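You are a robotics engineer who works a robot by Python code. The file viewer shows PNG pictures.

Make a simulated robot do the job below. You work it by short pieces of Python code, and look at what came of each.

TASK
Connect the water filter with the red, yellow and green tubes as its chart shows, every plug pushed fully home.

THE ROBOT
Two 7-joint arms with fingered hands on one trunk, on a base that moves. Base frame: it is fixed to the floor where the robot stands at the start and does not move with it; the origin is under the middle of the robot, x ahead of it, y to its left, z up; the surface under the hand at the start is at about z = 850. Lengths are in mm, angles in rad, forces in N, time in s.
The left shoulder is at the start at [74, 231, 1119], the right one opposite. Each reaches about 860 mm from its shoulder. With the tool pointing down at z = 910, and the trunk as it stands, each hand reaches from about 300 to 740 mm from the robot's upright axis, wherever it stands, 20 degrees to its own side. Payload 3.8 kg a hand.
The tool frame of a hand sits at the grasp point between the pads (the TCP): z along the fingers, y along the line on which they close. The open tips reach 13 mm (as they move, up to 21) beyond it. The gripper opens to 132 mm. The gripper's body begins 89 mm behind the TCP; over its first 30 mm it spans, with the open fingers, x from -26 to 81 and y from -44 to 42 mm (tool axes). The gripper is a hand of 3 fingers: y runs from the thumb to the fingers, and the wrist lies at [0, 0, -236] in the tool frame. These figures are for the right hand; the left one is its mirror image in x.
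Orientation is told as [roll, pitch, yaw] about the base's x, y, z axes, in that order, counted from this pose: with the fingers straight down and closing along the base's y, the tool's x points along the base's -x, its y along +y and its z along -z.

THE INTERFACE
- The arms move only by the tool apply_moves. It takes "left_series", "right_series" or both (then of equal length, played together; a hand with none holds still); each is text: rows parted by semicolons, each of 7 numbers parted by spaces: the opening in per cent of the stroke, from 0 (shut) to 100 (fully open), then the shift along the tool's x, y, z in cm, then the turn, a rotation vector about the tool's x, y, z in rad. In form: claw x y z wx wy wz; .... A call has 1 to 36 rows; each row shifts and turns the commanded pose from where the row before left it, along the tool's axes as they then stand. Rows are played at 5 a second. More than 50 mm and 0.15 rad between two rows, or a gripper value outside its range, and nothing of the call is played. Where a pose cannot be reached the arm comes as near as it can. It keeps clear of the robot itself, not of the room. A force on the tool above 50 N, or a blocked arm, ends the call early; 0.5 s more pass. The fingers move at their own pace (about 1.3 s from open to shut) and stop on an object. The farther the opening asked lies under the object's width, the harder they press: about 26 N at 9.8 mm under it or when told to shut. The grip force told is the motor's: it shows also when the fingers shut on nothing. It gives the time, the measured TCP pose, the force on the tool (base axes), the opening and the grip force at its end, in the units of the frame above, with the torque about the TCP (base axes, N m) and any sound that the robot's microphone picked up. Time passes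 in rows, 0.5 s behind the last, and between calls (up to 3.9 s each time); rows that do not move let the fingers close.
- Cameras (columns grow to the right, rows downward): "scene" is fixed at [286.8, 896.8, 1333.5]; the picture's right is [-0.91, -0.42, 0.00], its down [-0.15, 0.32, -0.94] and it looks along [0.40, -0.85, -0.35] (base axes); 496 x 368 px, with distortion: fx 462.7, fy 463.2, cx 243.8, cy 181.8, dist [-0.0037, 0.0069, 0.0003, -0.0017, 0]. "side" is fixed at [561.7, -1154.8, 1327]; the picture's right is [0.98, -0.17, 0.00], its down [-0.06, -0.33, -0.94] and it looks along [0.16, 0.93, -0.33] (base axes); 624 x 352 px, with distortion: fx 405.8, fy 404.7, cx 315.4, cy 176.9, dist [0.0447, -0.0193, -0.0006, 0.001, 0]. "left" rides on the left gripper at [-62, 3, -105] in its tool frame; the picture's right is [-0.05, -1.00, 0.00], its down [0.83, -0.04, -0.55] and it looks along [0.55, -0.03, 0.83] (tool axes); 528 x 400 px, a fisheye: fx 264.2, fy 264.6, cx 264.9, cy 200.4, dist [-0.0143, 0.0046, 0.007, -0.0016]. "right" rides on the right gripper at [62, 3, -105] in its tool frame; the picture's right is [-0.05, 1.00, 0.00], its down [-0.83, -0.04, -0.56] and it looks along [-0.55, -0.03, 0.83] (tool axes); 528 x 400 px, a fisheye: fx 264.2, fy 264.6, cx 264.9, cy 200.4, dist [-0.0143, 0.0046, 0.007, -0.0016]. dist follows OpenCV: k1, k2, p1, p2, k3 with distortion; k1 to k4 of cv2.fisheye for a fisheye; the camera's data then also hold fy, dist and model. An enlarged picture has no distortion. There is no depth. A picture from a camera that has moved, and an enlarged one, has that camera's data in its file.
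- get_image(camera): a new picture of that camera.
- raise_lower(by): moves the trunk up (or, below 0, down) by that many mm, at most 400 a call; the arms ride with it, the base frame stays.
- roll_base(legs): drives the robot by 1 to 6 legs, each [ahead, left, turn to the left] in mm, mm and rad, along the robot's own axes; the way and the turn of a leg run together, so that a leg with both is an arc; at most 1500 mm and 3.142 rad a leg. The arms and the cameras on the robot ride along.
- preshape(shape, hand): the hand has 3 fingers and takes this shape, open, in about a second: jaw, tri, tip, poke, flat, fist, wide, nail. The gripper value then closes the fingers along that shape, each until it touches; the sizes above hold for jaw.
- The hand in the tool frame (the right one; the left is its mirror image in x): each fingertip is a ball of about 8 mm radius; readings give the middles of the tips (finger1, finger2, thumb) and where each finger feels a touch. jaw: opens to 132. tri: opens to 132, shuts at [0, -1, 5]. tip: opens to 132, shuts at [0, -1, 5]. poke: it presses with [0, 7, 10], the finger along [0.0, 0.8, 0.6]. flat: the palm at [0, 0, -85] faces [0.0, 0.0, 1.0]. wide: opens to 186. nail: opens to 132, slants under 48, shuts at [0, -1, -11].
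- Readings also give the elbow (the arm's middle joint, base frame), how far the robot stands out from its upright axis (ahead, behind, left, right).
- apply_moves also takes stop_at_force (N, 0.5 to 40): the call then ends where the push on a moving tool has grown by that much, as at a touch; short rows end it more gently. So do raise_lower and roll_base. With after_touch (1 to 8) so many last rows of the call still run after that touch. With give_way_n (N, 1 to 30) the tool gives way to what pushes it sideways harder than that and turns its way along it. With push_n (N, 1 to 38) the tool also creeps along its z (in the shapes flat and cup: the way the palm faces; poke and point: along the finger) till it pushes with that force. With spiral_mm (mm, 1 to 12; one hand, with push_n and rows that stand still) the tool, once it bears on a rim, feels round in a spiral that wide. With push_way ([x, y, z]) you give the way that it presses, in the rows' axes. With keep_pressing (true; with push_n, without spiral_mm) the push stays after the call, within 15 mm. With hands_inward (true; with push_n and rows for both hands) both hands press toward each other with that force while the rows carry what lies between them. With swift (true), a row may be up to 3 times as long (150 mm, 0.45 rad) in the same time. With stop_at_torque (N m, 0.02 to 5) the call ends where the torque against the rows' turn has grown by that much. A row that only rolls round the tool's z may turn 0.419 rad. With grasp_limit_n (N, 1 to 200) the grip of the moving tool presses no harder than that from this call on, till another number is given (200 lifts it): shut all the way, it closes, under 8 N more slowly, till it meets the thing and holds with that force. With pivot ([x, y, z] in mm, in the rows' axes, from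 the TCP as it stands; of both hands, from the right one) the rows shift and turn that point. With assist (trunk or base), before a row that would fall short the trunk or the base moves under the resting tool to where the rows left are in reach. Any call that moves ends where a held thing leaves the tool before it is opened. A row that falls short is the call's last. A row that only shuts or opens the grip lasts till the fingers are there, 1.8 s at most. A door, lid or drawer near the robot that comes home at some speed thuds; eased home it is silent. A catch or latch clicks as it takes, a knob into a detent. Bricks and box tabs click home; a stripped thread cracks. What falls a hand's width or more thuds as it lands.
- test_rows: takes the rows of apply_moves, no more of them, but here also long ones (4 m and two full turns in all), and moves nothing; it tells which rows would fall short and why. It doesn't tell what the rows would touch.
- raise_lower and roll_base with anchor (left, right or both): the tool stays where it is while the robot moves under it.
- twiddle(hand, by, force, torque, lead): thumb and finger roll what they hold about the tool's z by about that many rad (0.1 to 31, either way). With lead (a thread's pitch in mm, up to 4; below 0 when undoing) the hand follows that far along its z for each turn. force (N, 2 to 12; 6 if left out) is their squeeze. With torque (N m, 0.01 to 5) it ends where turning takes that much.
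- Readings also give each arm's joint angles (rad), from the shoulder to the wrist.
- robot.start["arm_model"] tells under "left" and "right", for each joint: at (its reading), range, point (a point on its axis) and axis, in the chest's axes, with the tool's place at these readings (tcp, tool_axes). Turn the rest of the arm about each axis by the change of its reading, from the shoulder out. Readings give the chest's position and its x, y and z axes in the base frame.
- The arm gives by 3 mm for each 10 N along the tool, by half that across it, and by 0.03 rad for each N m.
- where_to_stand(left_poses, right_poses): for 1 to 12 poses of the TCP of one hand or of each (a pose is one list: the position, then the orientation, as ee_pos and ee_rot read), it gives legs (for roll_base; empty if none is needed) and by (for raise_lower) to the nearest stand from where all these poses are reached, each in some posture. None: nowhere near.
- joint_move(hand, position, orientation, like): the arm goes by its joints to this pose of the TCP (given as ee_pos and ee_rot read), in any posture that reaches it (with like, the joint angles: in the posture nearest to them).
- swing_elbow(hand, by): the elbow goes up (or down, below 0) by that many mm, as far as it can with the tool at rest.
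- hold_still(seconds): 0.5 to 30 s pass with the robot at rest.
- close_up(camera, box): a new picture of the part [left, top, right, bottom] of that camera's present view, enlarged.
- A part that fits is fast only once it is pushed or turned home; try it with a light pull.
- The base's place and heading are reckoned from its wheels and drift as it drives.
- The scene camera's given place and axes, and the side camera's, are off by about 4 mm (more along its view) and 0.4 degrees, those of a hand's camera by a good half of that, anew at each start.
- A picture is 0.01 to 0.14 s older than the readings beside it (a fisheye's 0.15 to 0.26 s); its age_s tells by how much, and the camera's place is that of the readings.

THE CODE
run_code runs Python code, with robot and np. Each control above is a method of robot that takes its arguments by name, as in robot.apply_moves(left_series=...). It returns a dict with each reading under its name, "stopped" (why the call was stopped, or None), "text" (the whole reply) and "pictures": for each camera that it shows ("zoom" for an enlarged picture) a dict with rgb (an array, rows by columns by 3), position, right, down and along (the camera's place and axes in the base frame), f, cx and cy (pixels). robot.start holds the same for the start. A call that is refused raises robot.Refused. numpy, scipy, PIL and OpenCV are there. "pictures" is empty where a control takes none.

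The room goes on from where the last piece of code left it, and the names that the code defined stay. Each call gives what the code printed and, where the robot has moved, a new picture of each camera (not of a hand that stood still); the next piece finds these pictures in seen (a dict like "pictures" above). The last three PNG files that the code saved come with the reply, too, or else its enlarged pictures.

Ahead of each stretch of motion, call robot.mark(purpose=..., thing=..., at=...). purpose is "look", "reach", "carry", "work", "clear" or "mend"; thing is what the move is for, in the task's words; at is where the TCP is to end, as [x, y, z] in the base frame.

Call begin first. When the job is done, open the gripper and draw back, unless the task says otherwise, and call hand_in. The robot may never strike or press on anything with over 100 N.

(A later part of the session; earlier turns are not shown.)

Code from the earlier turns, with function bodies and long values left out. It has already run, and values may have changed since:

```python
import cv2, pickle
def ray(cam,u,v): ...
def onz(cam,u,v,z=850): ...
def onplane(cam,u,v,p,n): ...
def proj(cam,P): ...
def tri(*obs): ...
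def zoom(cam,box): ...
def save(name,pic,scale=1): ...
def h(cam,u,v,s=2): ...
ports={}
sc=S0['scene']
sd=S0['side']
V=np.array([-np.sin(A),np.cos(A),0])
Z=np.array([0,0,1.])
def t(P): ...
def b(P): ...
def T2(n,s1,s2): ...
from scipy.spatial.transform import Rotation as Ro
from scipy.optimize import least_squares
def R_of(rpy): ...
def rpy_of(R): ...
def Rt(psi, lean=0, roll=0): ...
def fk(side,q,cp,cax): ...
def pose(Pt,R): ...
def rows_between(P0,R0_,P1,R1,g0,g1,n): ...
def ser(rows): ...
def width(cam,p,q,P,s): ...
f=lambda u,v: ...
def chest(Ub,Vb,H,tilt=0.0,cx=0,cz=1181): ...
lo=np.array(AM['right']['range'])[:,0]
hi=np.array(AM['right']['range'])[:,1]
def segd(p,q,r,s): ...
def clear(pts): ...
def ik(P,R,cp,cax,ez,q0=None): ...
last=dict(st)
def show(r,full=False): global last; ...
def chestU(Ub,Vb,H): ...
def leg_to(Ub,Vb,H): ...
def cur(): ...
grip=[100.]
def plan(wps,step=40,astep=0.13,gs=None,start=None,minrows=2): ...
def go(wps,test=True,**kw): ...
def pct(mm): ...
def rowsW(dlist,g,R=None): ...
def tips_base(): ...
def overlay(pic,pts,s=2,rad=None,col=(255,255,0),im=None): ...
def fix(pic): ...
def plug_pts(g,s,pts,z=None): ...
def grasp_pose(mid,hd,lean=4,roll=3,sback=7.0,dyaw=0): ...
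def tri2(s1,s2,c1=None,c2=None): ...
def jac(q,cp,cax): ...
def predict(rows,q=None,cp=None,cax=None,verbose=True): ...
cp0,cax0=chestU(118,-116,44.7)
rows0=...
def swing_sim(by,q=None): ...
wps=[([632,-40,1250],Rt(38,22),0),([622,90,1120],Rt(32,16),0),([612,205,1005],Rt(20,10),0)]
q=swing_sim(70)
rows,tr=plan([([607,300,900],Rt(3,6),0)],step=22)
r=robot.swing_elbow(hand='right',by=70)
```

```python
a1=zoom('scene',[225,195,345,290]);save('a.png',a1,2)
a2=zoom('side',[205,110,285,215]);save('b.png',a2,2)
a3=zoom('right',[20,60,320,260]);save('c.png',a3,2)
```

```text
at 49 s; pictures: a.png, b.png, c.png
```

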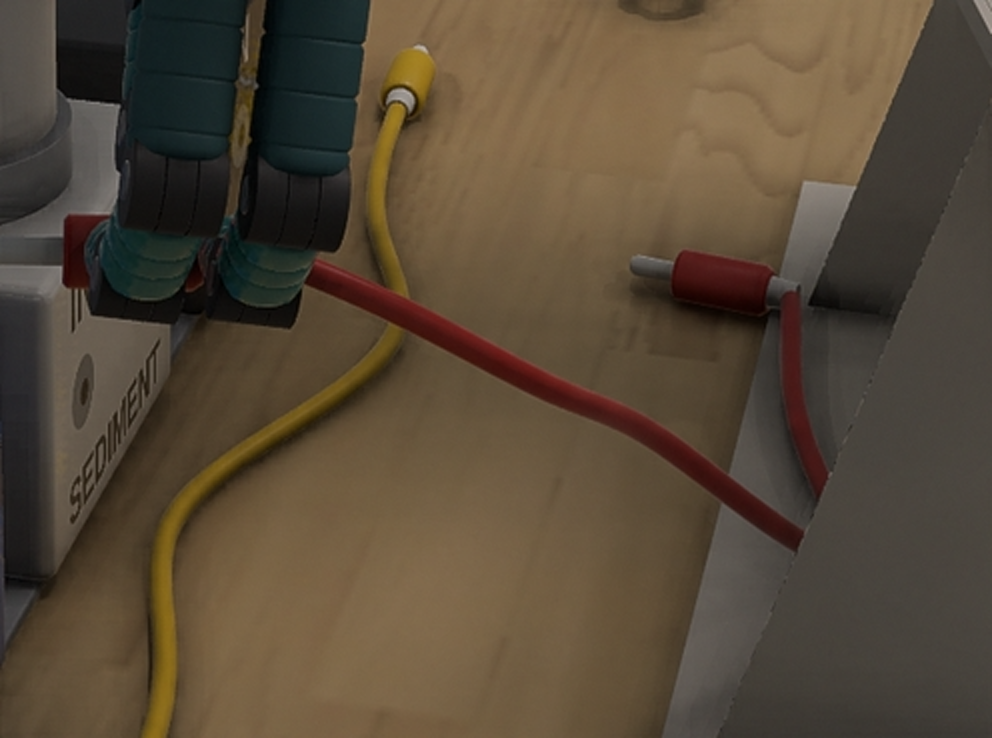

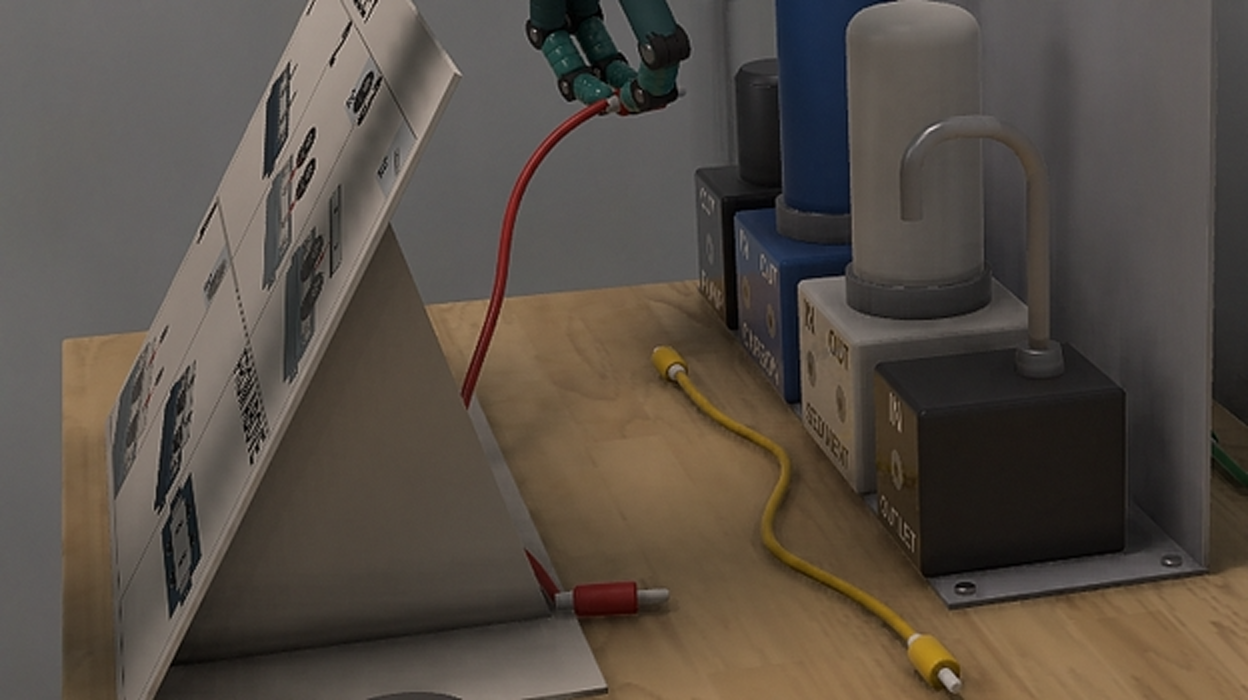

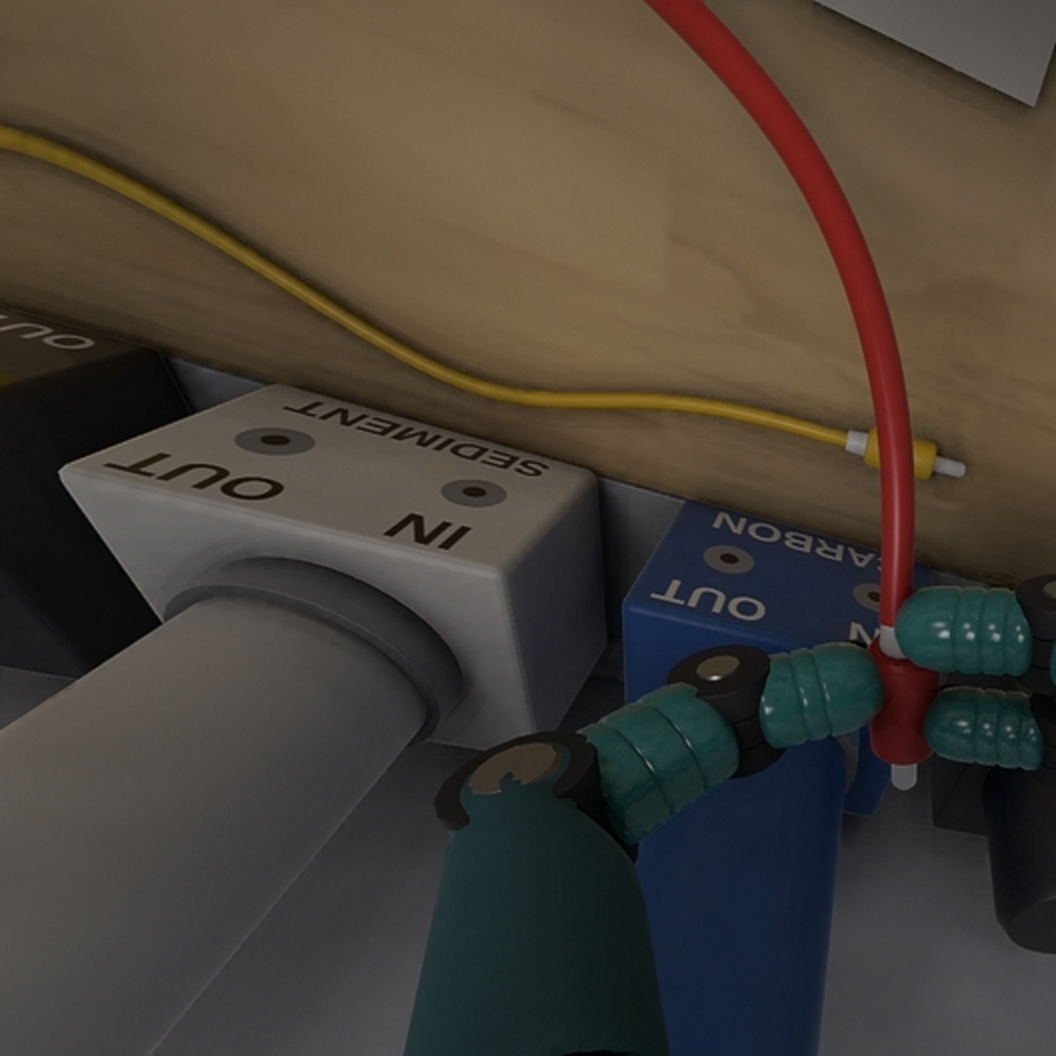

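```python
print('tail tip',tri2(h(a1,632,264,2)[1:],h(a2,667,595,2)[1:],a1,a2),'neck',tri2(h(a1,795,294,2)[1:],h(a2,556,600,2)[1:],a1,a2),'fin',tri2(h(a1,812,302,2)[1:],h(a2,554,607,2)[1:],a1,a2))
for k,u,v in [('sout',273,440),('sin',474,492),('cout',728,558),('cin',875,597)]:
    print(k,t(onz(*h(fix(a3),u,v,2),z=895)),t(ports[k]))
wps=[([622,250,1075],Rt(50,10),0),([640,295,1135],Rt(65,12),0)]
rows,tr=plan(wps,step=24);predict(rows)
r=go(wps,step=24)
a1=zoom('scene',[225,195,345,310]);save('a.png',a1,2)
a2=zoom('side',[205,110,285,215]);save('b.png',a2,2)
```

```text
tail tip (array([ 555.8, -117.9,  861.6]), [0.94, 0.94]) neck (array([ 507.6, -109.5,  862.5]), [0.7, 0.7]) fin (array([ 504.4, -111.8,  859.9]), [1.05, 1.05])
sout [670.5  -4.7 895. ] [669.1   5.8 899.7]
sin [671.1  56.4 895. ] [669.2  66.1 900.1]
cout [672.2 146.3 895. ] [669.1 156.1 900.2]
cin [673.2 206.4 895. ] [669.3 215.7 899.4]
3 [ 618.  237. 1056.] elbow [ 596.  -88. 1323.] [143. 205.] 1.97 1.08 -1.66 1.66 1.81 -1.32 -0.58
7 [ 633.  282. 1119.] elbow [ 585.  -57. 1332.] [149. 241.] 2.00 0.99 -1.58 1.39 1.89 -1.41 -1.06
9 [ 639.  295. 1135.] elbow [ 580.  -45. 1334.] [150. 241.] 2.01 0.95 -1.56 1.29 1.91 -1.44 -1.17
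t 51.4 stopped None | tcp [ 640.2  292.3 1136.6] rpy [  0.2 -12.2  64.9] F [-0.1 -0.5  0.1] w 1.6 grip 15.6
   q [1.99, 0.955, -1.529, 1.297, 1.888, -1.452, -1.166] elbow [ 583.  -46. 1330.] clear [149. 241.] tips [[11.5, 5.8, -11.2], [-11.7, 10.2, -9.2], [-0.2, -13.4, -10.7]]
    {'right_touch': [[4.5, 4.6, -9.2], [-10.4, 5.0, -5.1], [-2.1, -8.1, -6.3]], "right joints allow a turn about the tool's z of": [4.538, -1.745]}
at 51 s; pictures: scene, right, side, a.png, b.png
```

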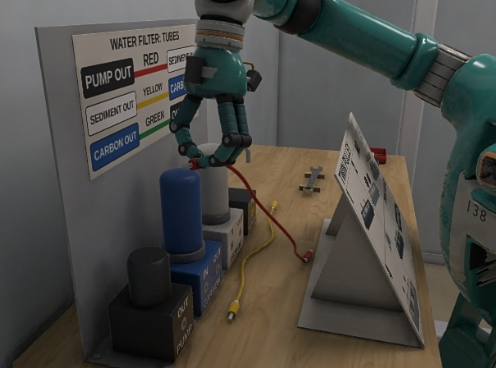

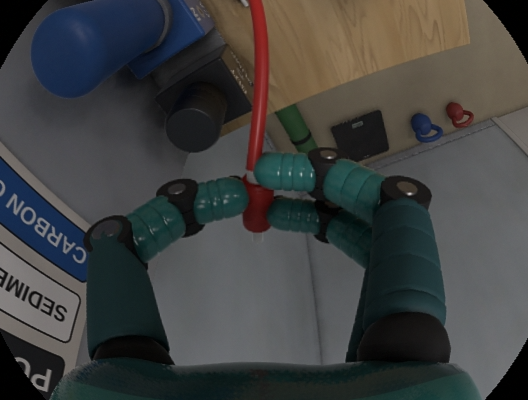

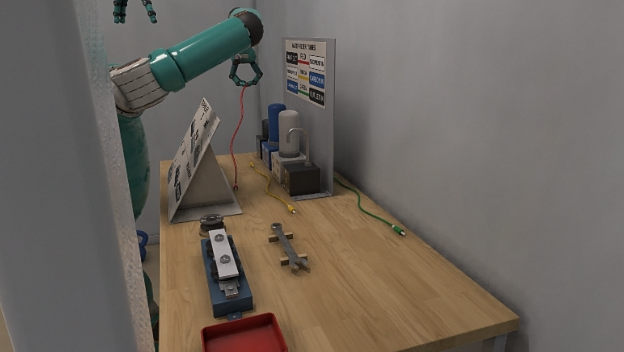

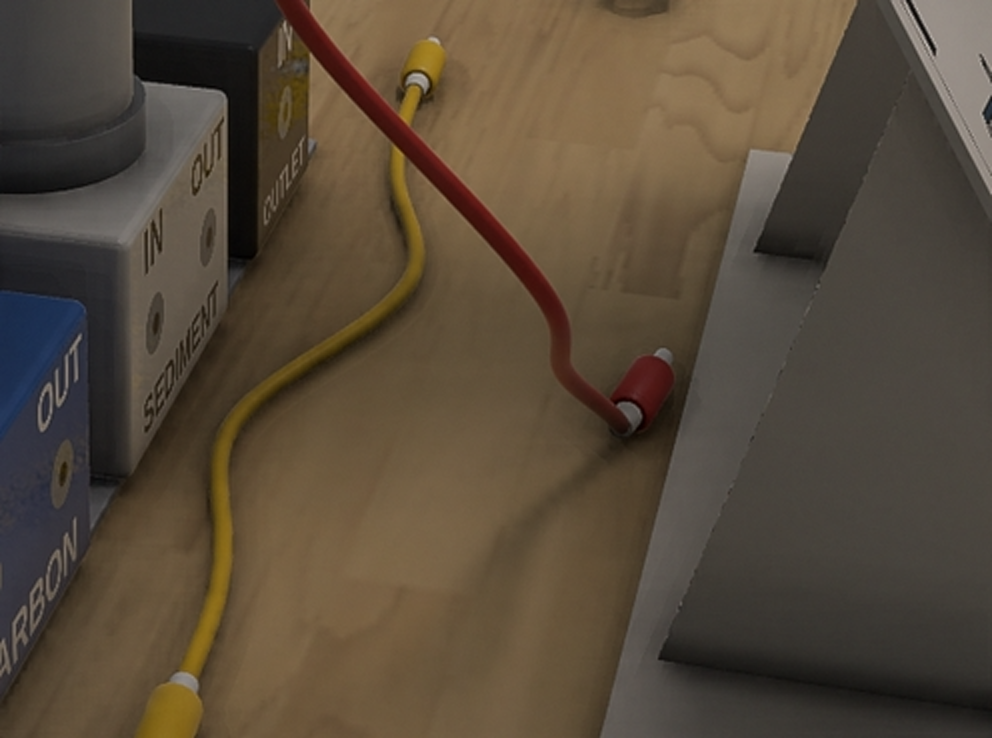

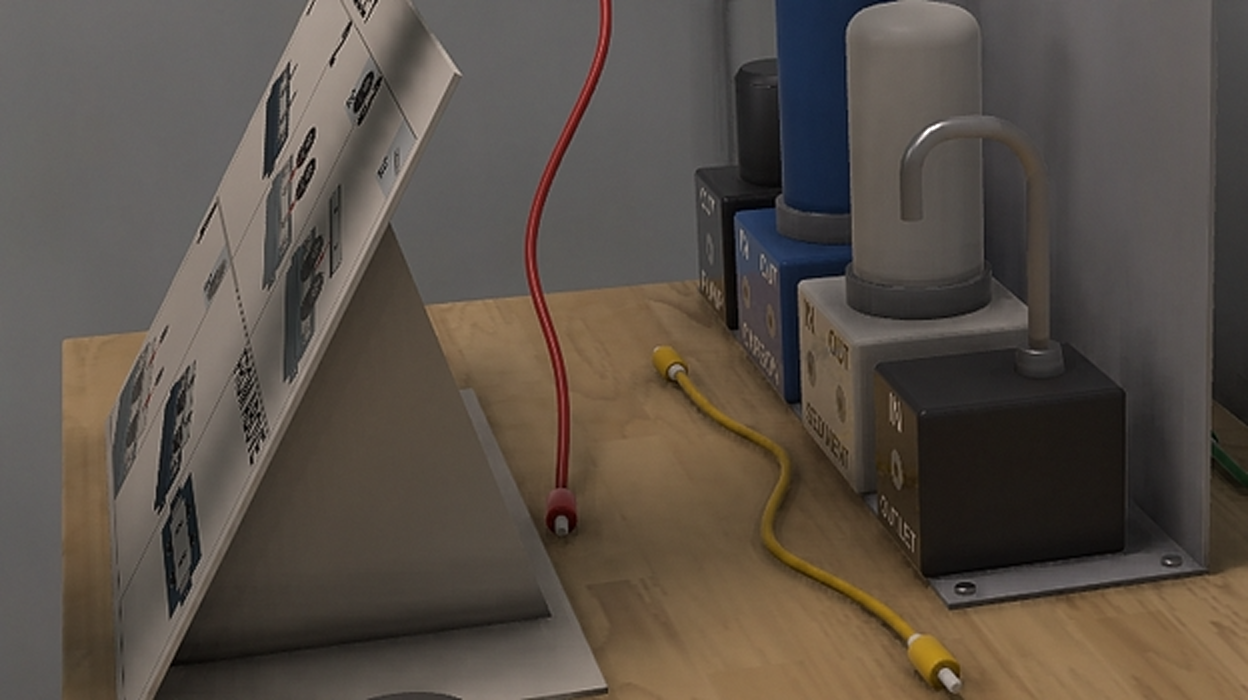

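```python
wps=[([622,305,1040],Rt(45,10),0),([612,307,950],Rt(15,8),0),([612,306,892],Rt(2,8),0)]
rows,tr=plan(wps,step=26);predict(rows)
r=robot.apply_moves(right_series=ser(rows+[[0]*7]));show(r)
def look(port,Pw=None,hw=26):
    """enlarged views of the plug and port from the three cameras"""
    c=ports[port]-b([18,0,0])
    p=proj(sc,c);zs=zoom('scene',[p[0]-hw*1.3,p[1]-hw,p[0]+hw*1.3,p[1]+hw])
    p=proj(sd,c);zd=zoom('side',[p[0]-hw*.6,p[1]-hw*.35,p[0]+hw*.6,p[1]+hw*.35])
    zr=zoom('right',[200,160,320,300])
    save('a.png',zs,2);save('b.png',zd,1.5);save('c.png',zr,2);return zs,zd,zr
zs,zd,zr=look('pump',hw=32)
```

```text
3 [ 627.  304. 1059.] elbow [ 585.  -27. 1309.] [140. 215.] 1.92 0.89 -1.61 1.37 1.82 -1.34 -0.79
7 [615. 307. 980.] elbow [ 582.    0. 1280.] [126. 154.] 1.85 0.79 -1.71 1.37 1.76 -1.26 -0.29
11 [614. 307. 900.] elbow [ 576.   25. 1239.] [105. 116.] 1.75 0.68 -1.78 1.28 1.72 -1.18 0.08
12 [614. 307. 892.] elbow [ 576.   27. 1235.] [103. 114.] 1.74 0.67 -1.79 1.27 1.72 -1.18 0.11
t 54.6 stopped None | tcp [611.2 306.9 891.2] rpy [-0.3 -8.   2. ] F [0.4 0.1 0.2] w 1.6 grip 16.1
   q [1.768, 0.672, -1.817, 1.281, 1.745, -1.166, 0.11] elbow [ 574.   31. 1238.] clear [103. 112.] tips [[11.5, 5.8, -11.2], [-11.7, 10.2, -9.2], [-0.2, -13.4, -10.7]]
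    {'right_touch': [[4.7, 3.0, -9.0], [-10.4, 4.5, -5.1], [-3.5, -6.8, -6.3]], "right joints allow a turn about the tool's z of": [2.967, -2.967]}
at 55 s; pictures: scene, right, side, a.png, b.png, c.png
```

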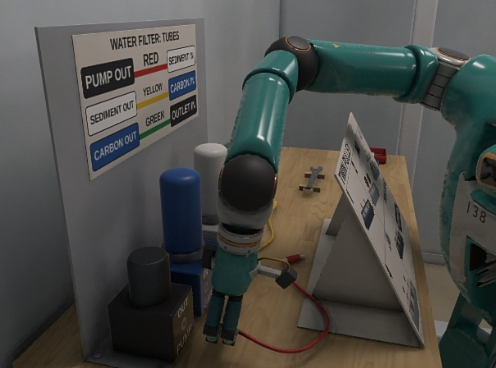

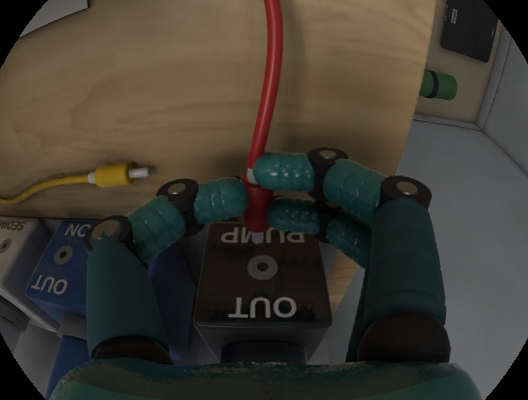

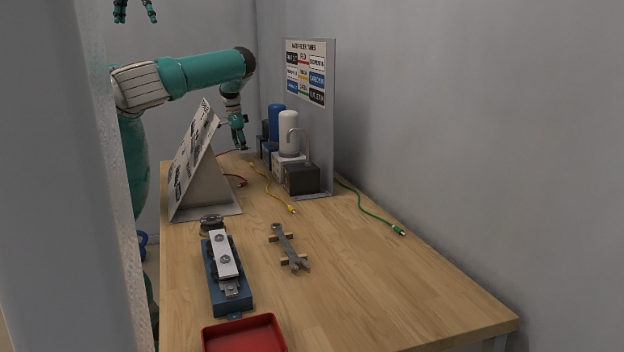

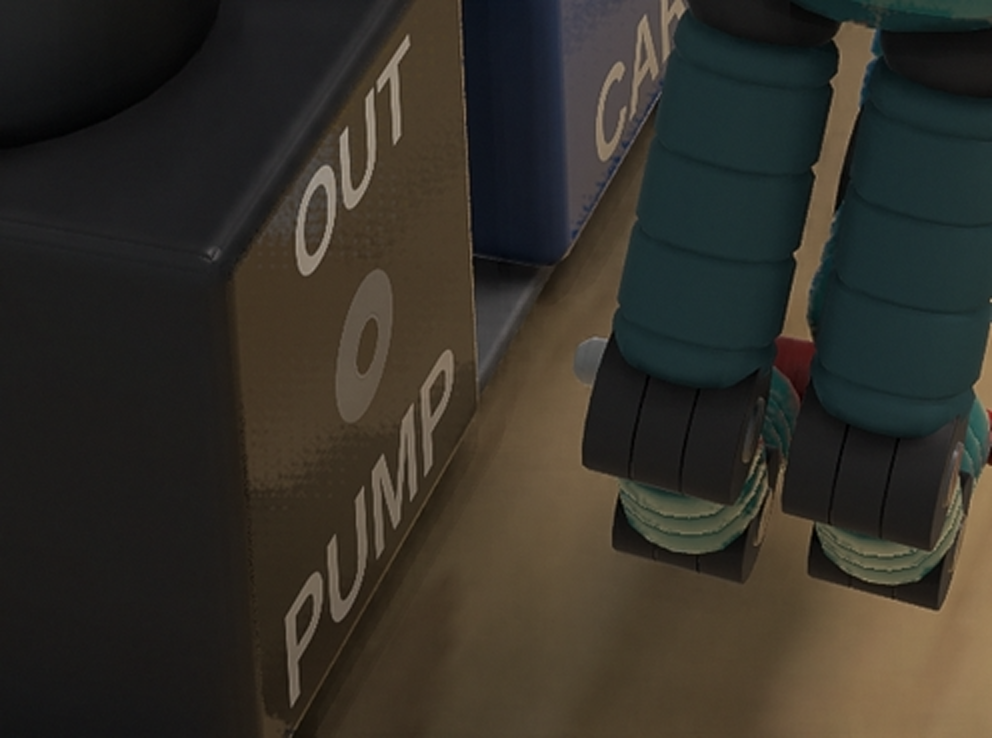

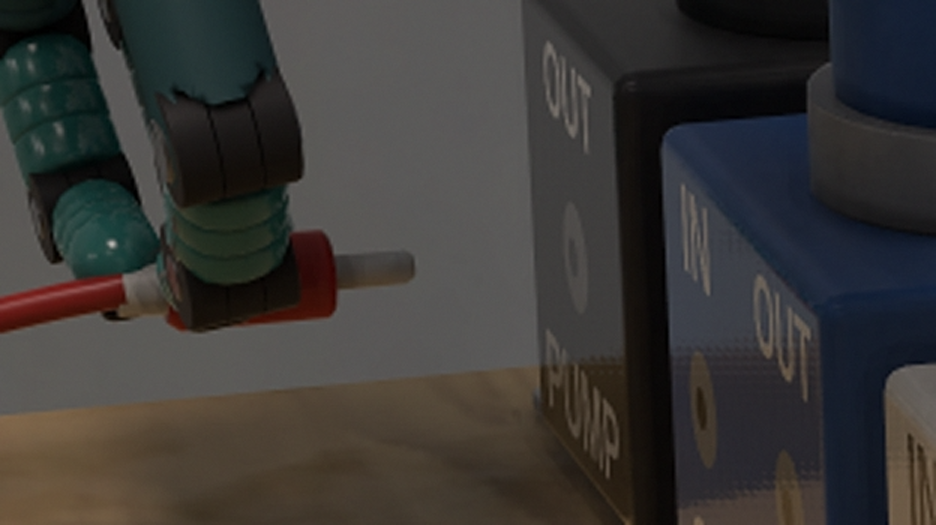

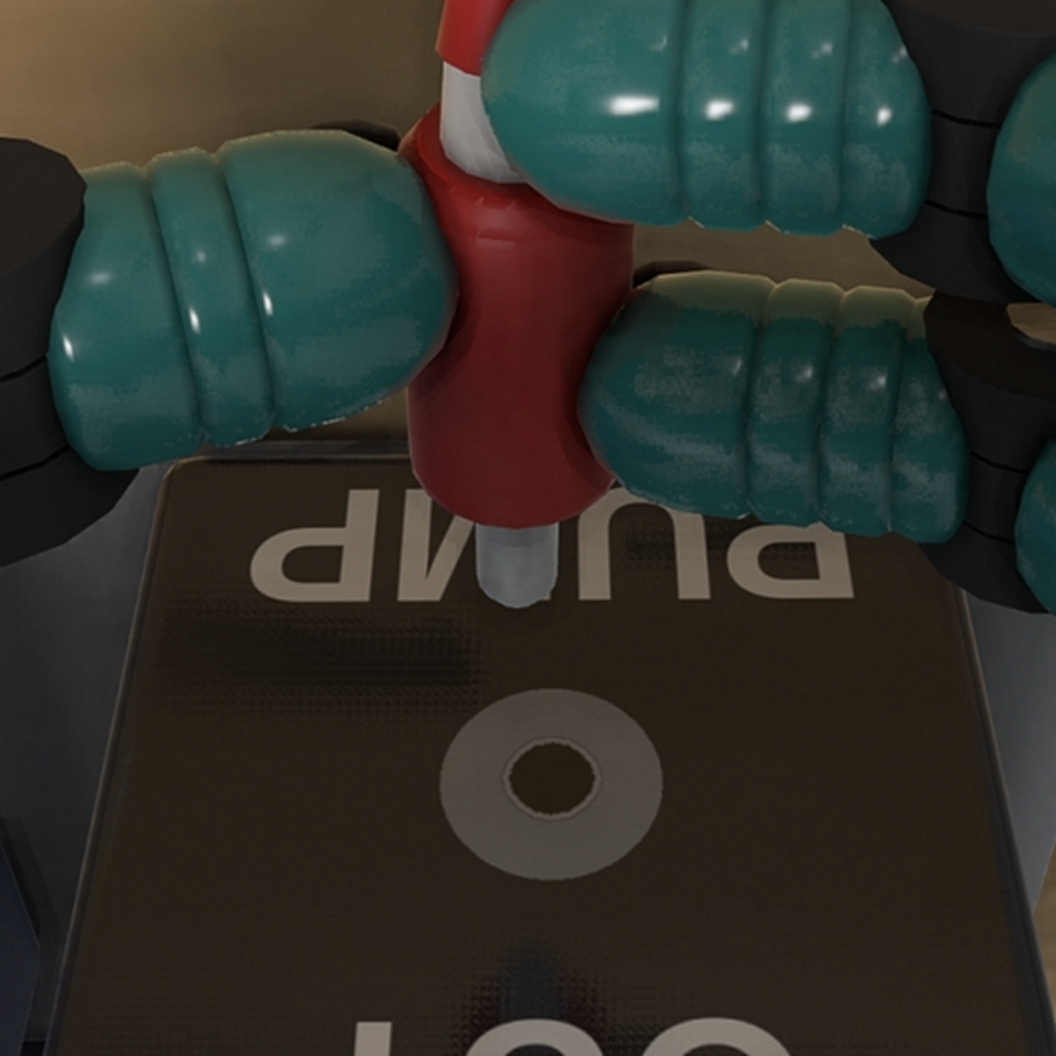

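```python
def rres(cam,u,v,P,off=np.zeros(3)):
    o,d=ray(cam,u,v);w=P+off-o;w=w-d*(w@d)
    e1=np.cross(d,Z);e1/=np.linalg.norm(e1);return np.array([w@e1,w@np.cross(d,e1)])
def align(port,pobs,plug,dz=-5,Rhand=None):
    """pobs: port pixel per camera; plug: list of (s behind the tip, cam, u, v). Fixed-camera frame; hand camera gets a free shift"""
    def parts(x):
        tip=b(x[:3]);yaw,pit=np.radians(x[3:5]);d=b([np.cos(yaw)*np.cos(pit),np.sin(yaw)*np.cos(pit),np.sin(pit)]);return tip,d,b(x[5:8]),b(x[8:11])
    def res(x):
        tip,d,off,pt=parts(x);out=[]
        for cam,u,v in pobs: out+=list(rres(cam,u,v,pt,off if cam['position'][1]>-900 and cam['position'][1]<800 else 0*off))
        for s,cam,u,v in plug: out+=list(rres(cam,u,v,tip-s*d,off if cam['position'][1]>-900 and cam['position'][1]<800 else 0*off))
        out+=list(0.3*(pt-ports[port]));out.append(0.05*(x[7]-dz));return out
    p0=t(ports[port]);s=least_squares(res,np.r_[p0-[25,0,0],0,0,2,-10,dz,p0]);x=s.x
    print('tip-port',x[:3]-x[8:11],'yaw %.1f pitch %.1f'%tuple(x[3:5]),'offset',x[5:8],'res',np.round(s.fun,1))
    Pc,Rc=cur();tipR=b(x[:3]+x[5:8]);print('tip in tool',Rc.T@(tipR-Pc),'port (robot)',x[8:11]+x[5:8])
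    return dict(d=x[:3]-x[8:11],yaw=x[3],pitch=x[4],tip=t(tipR),port=x[8:11]+x[5:8])
H=fix(zr)
al=align('pump',[h(H,552,779),h(zs,364,345),h(zd,574,256,1.5)],
  [(0,*h(H,516,577)),(14,*h(H,517,440)),(41,*h(H,517,165)),(0,*h(zs,580,359)),(0,*h(zd,412,266,1.5)),(14,*h(zd,333,273,1.5)),(50,*h(zd,125,293,1.5))])
def draw_plug(pic,tip,d,s=2,im=None):
    if im is None: im=cv2.resize(pic['rgb'],None,fx=s,fy=s,interpolation=cv2.INTER_CUBIC).copy()
    e1=np.cross(d,Z);e1/=np.linalg.norm(e1);e2=np.cross(d,e1)
    for ss,rr in [(0.7,3),(14,3),(15,7.4),(40,7.4),(41,5),(50,4.2)]:
        q=np.array([(proj(pic,tip-ss*d+rr*(np.cos(a)*e1+np.sin(a)*e2))+.5)*s-.5 for a in np.linspace(0,2*np.pi,40)])
        cv2.polylines(im,[np.round(q*16).astype(np.int32)],True,(0,255,255),1,cv2.LINE_AA,4)
    return im
def dvec(yaw,pit):
    yaw,pit=np.radians([yaw,pit]);return b([np.cos(yaw)*np.cos(pit),np.sin(yaw)*np.cos(pit),np.sin(pit)])
save('c.png',draw_plug(H,b(al['tip']),dvec(al['yaw'],al['pitch'])))
save('b.png',draw_plug(zd,ports['pump']+b(al['d']),dvec(al['yaw'],al['pitch']),1.5))
```

```text
tip-port [-27.9  -2.4   1. ] yaw -2.0 pitch 0.2 offset [ 8.6 -6.4 -8.4] res [-0.3  0.5  0.1 -0.3  0.3 -0.2  0.  -0.1  0.1 -0.9  0.2  0.5 -0.5  0.2
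  0.6  0.2 -0.   0.2 -1.2 -0.1  0.1 -0.2 -0.1 -0.2]
tip in tool [-38.6  -4.1   4. ] port (robot) [678.  306.6 891.5]
at 55 s; pictures: c.png, b.png
```

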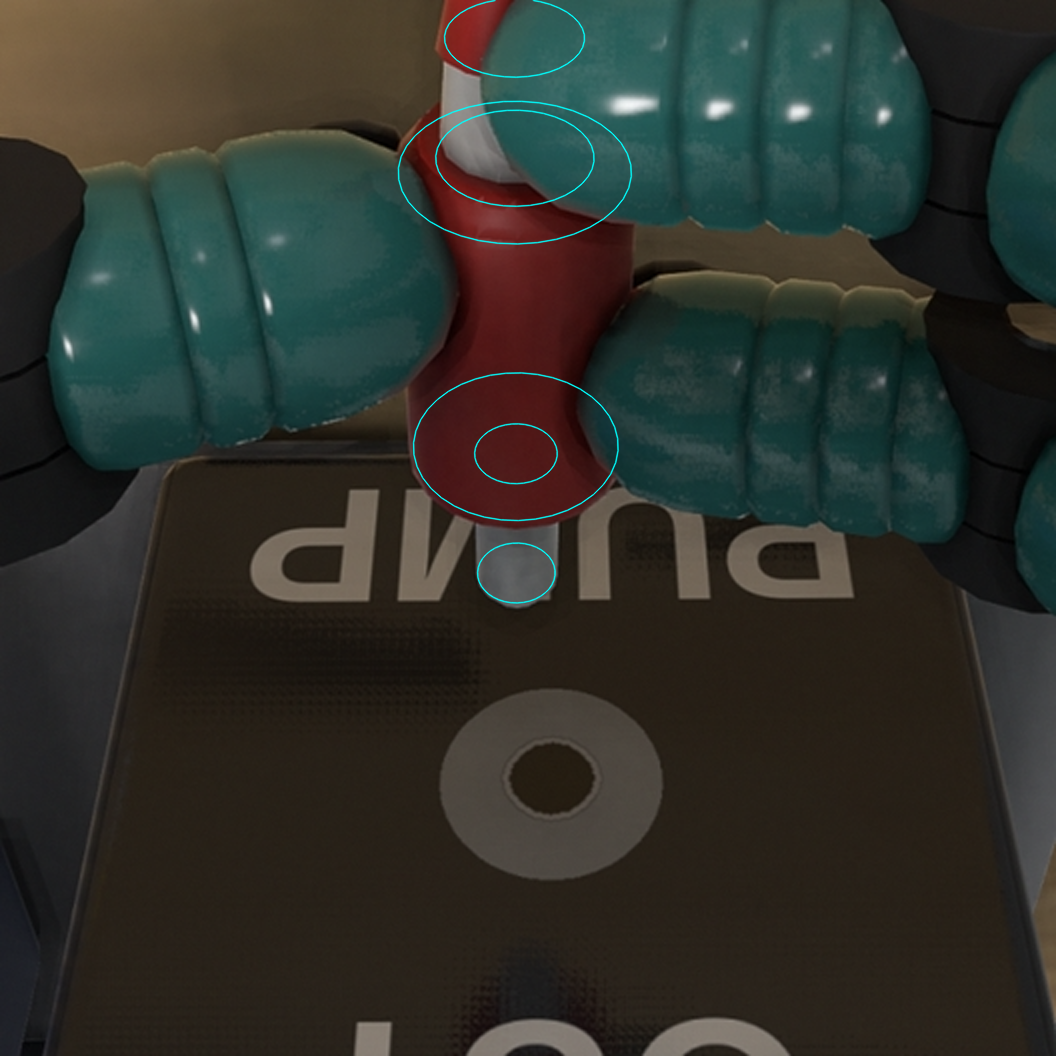

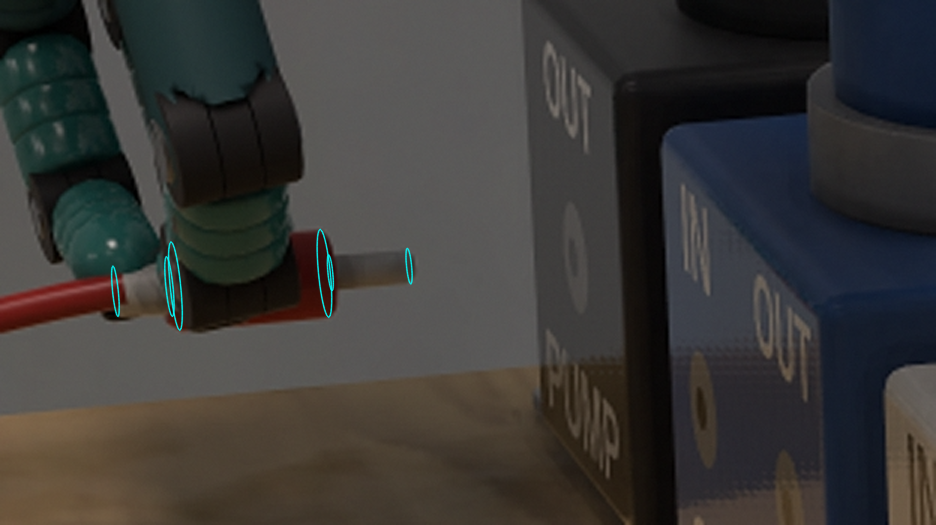

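```python
robot.mark(purpose='work',thing='red tube plug into pump OUT',at=[float(x) for x in cur()[0]+b([42,2.4,-1])])
def nudge(al,gap,dyaw=None,dpit=None,n=4,extra=(0,0,0)):
    Pc,Rc=cur();dyaw=-al['yaw'] if dyaw is None else dyaw;dpit=-al['pitch'] if dpit is None else dpit
    Q=Ro.from_rotvec(Z*np.radians(dyaw)).as_matrix()@Ro.from_rotvec(-V*np.radians(dpit)).as_matrix()
    tip=b(al['tip']);tip2=tip+b(np.array([-gap,0,0])-al['d']+extra)
    P2=tip2+Q@(Pc-tip)
    rows,_=plan([(t(P2),Q@Rc,grip[0])],minrows=n,step=12)
    r=robot.apply_moves(right_series=ser(rows+[[grip[0],0,0,0,0,0,0]]));show(r);print('aimed',t(P2));return r
r=nudge(al,4)
zs,zd,zr=look('pump',hw=32)
```

```text
t 55.7 stopped None | tcp [635.4 308.7 889.6] rpy [-0.3 -7.8  4.1] F [ 0.8 -0.1 -0.4] w 1.4 grip 16.6
   q [1.74, 0.667, -1.796, 1.187, 1.754, -1.175, -0.016] elbow [ 576.   28. 1228.] clear [ 98. 128.] tips [[11.5, 5.8, -11.2], [-11.7, 10.2, -9.2], [-0.2, -13.4, -10.7]]
    {'right_touch': [[4.3, 3.8, -10.8], [-10.6, 5.2, -5.4], [-2.6, -7.3, -5.7]], "right joints allow a turn about the tool's z of": [3.316, -2.967]}
aimed [635.  308.  890.3]
at 56 s; pictures: scene, right, side, a.png, b.png, c.png
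```

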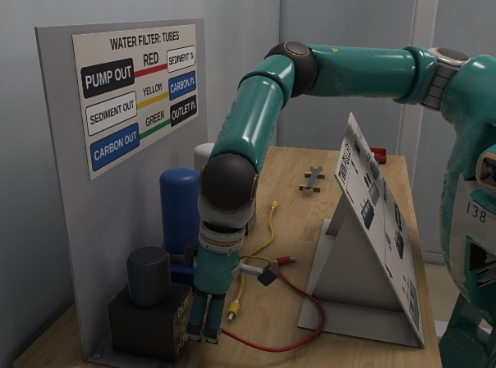

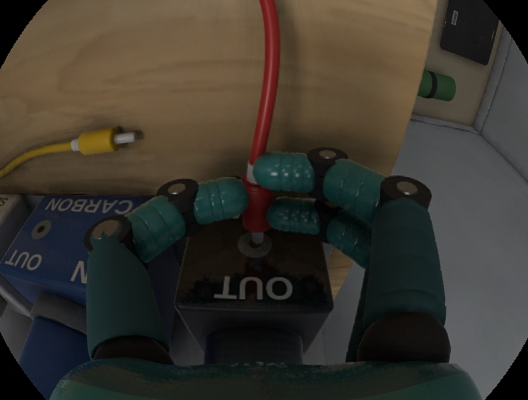

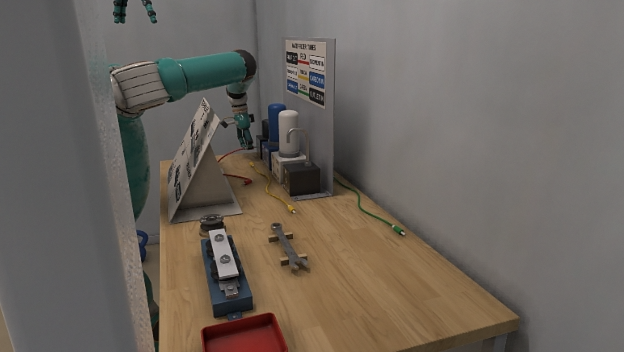

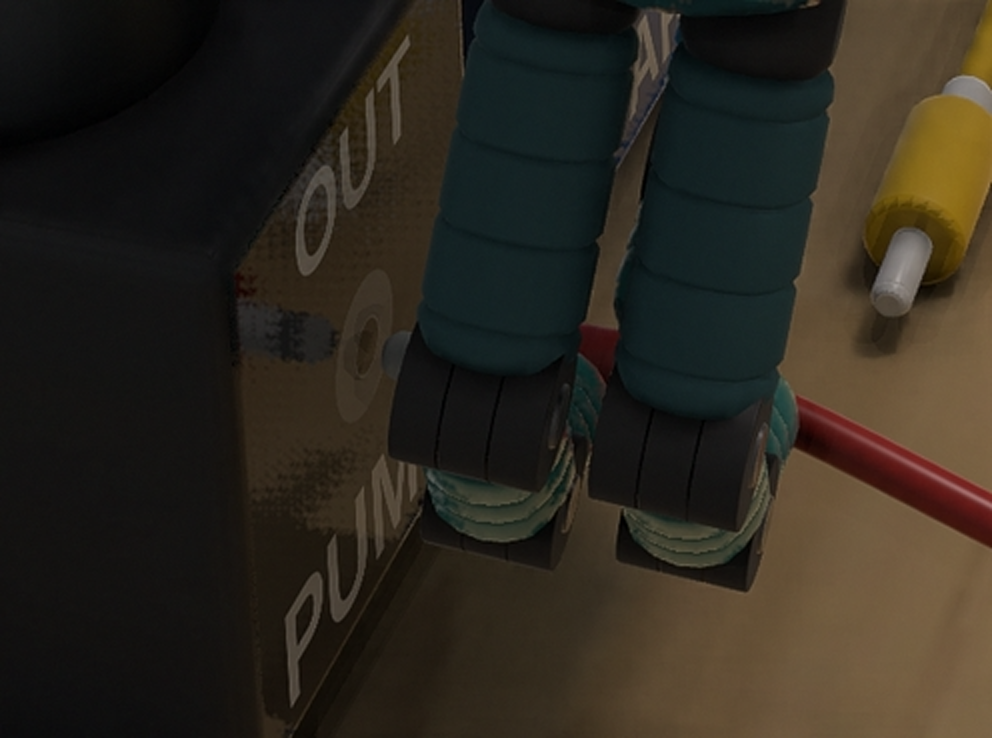

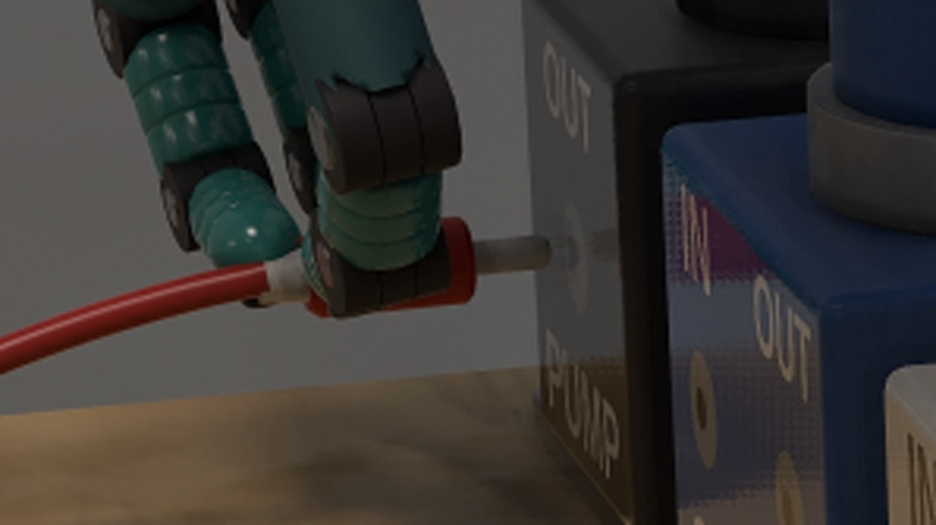

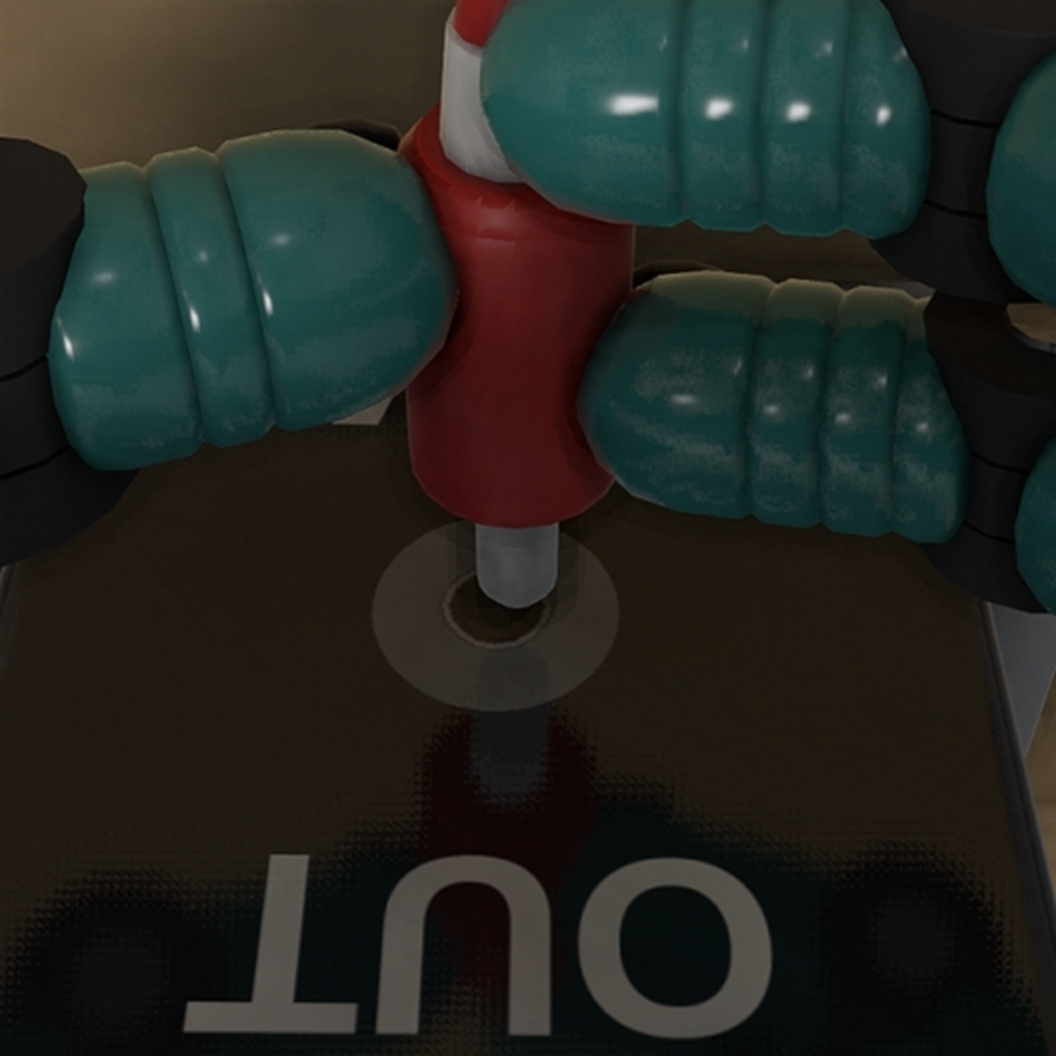

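```python
H=fix(zr)
al=align('pump',[h(H,496,609),h(zs,364,345),h(zd,574,256,1.5)],
  [(0,*h(H,516,580)),(14,*h(H,517,452)),(41,*h(H,517,150)),(0,*h(zs,388,354)),(0,*h(zd,550,252,1.5)),(14,*h(zd,473,259,1.5)),(50,*h(zd,268,280,1.5))])
d=al['d']
rows=rowsW([[0.5,-d[1],-d[2]],[0.8,0,0],[1,0,0],[1,0,0],[1,0,0],[1,0,0],[1,0,0],[1.2,0,0],[1.5,0,0],[1.5,0,0],[1.5,0,0]],0)
r=robot.apply_moves(right_series=ser(rows),stop_at_force=5);show(r)
zs,zd,zr=look('pump',hw=32)
```

```text
tip-port [-3.3  1.5  0.4] yaw 0.5 pitch 0.0 offset [ 6.4 -5.4 -5.4] res [-0.1  0.2  0.1 -0.1  0.2 -0.1 -0.1 -0.1  0.  -0.1  0.2  0.1 -0.5 -0.1
  0.6  0.1 -0.1  0.2 -1.1 -0.1  0.1 -0.2 -0.1 -0. ]
tip in tool [-37.2  -2.1  -0.1] port (robot) [675.6 307.8 894.4]
t 58.2 stopped None | tcp [647.7 305.8 890.3] rpy [-0.3 -7.7  4.1] F [-2.6  0.9 -1. ] w 1.0 grip 15.5
   q [1.731, 0.674, -1.789, 1.159, 1.758, -1.182, -0.052] elbow [ 578.   28. 1229.] clear [ 97. 136.] tips [[11.5, 5.8, -11.2], [-11.7, 10.2, -9.2], [-0.2, -13.4, -10.7]]
    {'right_touch': [[6.1, 3.5, -8.8], [-14.1, 5.0, -3.3], [-2.5, -6.9, -6.1]], "right joints allow a turn about the tool's z of": [3.142, -2.967]}
at 58 s; pictures: scene, right, side, a.png, b.png, c.png
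```

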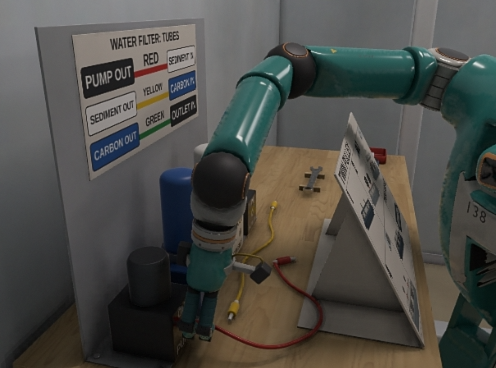

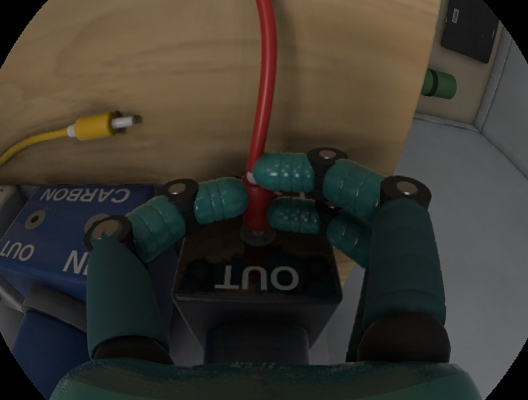

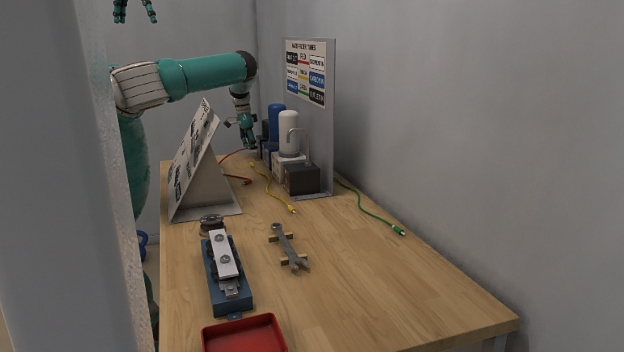

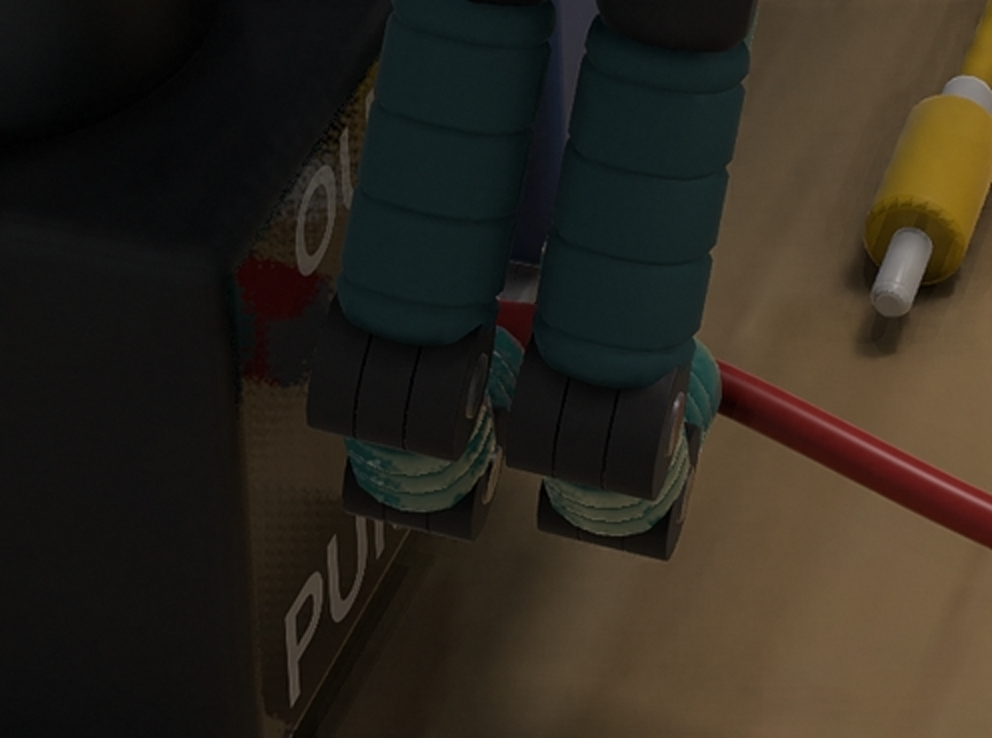

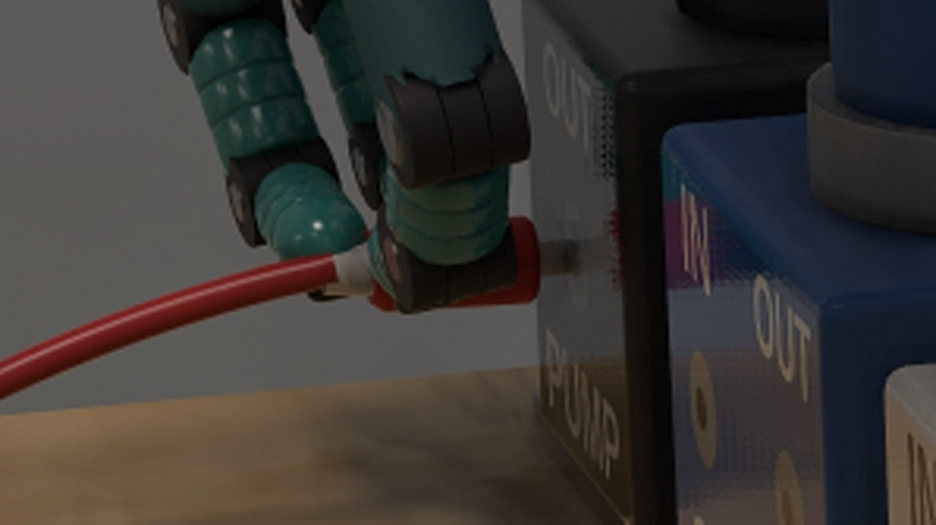

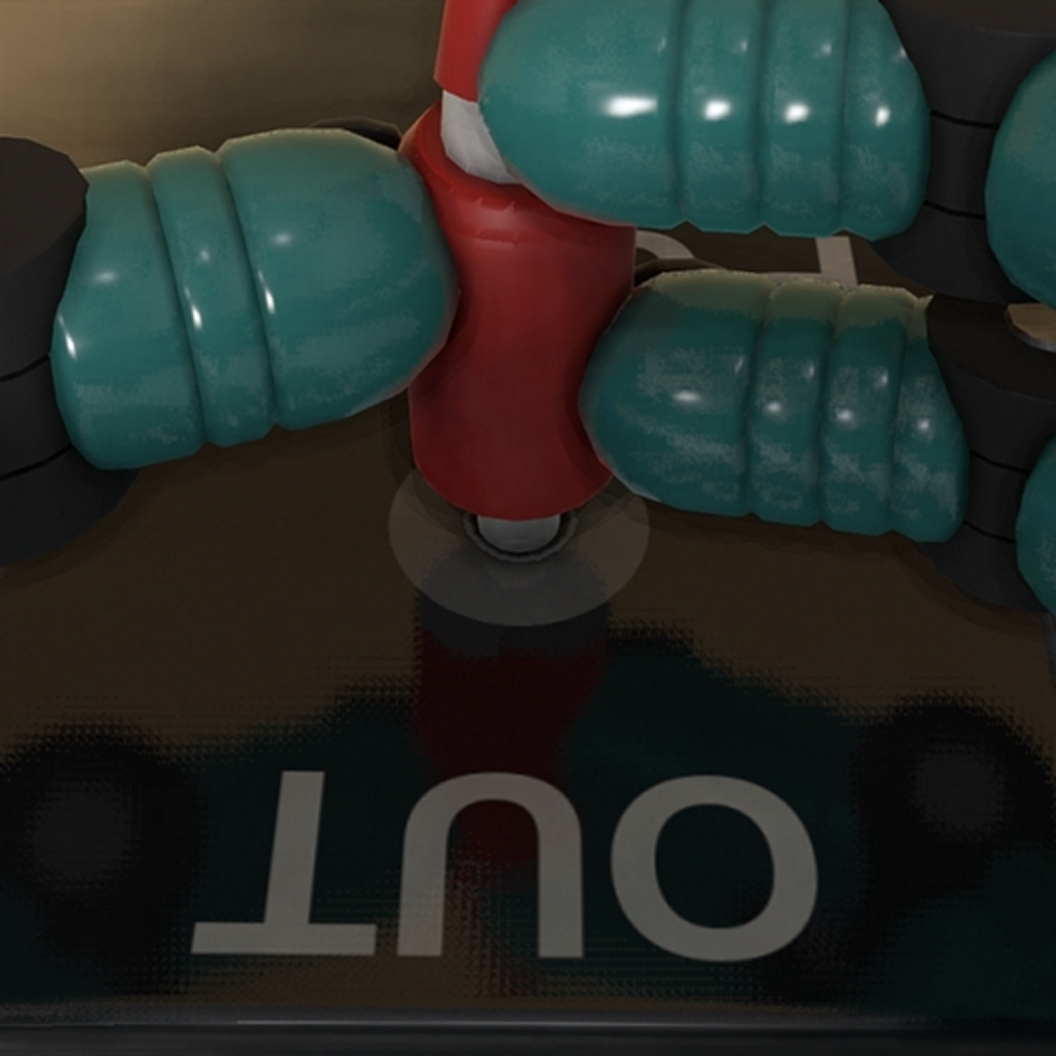

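```python
rows=rowsW([[1.2,0,0]]*9,0)
r=robot.apply_moves(right_series=ser(rows),stop_at_force=13);show(r)
zs,zd,zr=look('pump',hw=32)
```

```text
t 60.3 stopped None | tcp [653.7 307.4 890.1] rpy [-0.3 -7.7  4.1] F [-9.4 -1.   1.3] w 1.0 grip 16.0
   q [1.721, 0.67, -1.782, 1.126, 1.761, -1.185, -0.084] elbow [ 575.   27. 1225.] clear [ 95. 138.] tips [[11.5, 5.8, -11.2], [-11.7, 10.2, -9.2], [-0.2, -13.4, -10.7]]
    {'right_touch': [[5.8, 2.5, -5.5], [-10.8, 4.7, -3.9], [-2.2, -7.2, -5.5]], "right joints allow a turn about the tool's z of": [3.142, -2.793], 'heard': 'snap'}
at 60 s; pictures: scene, right, side, a.png, b.png, c.png
```

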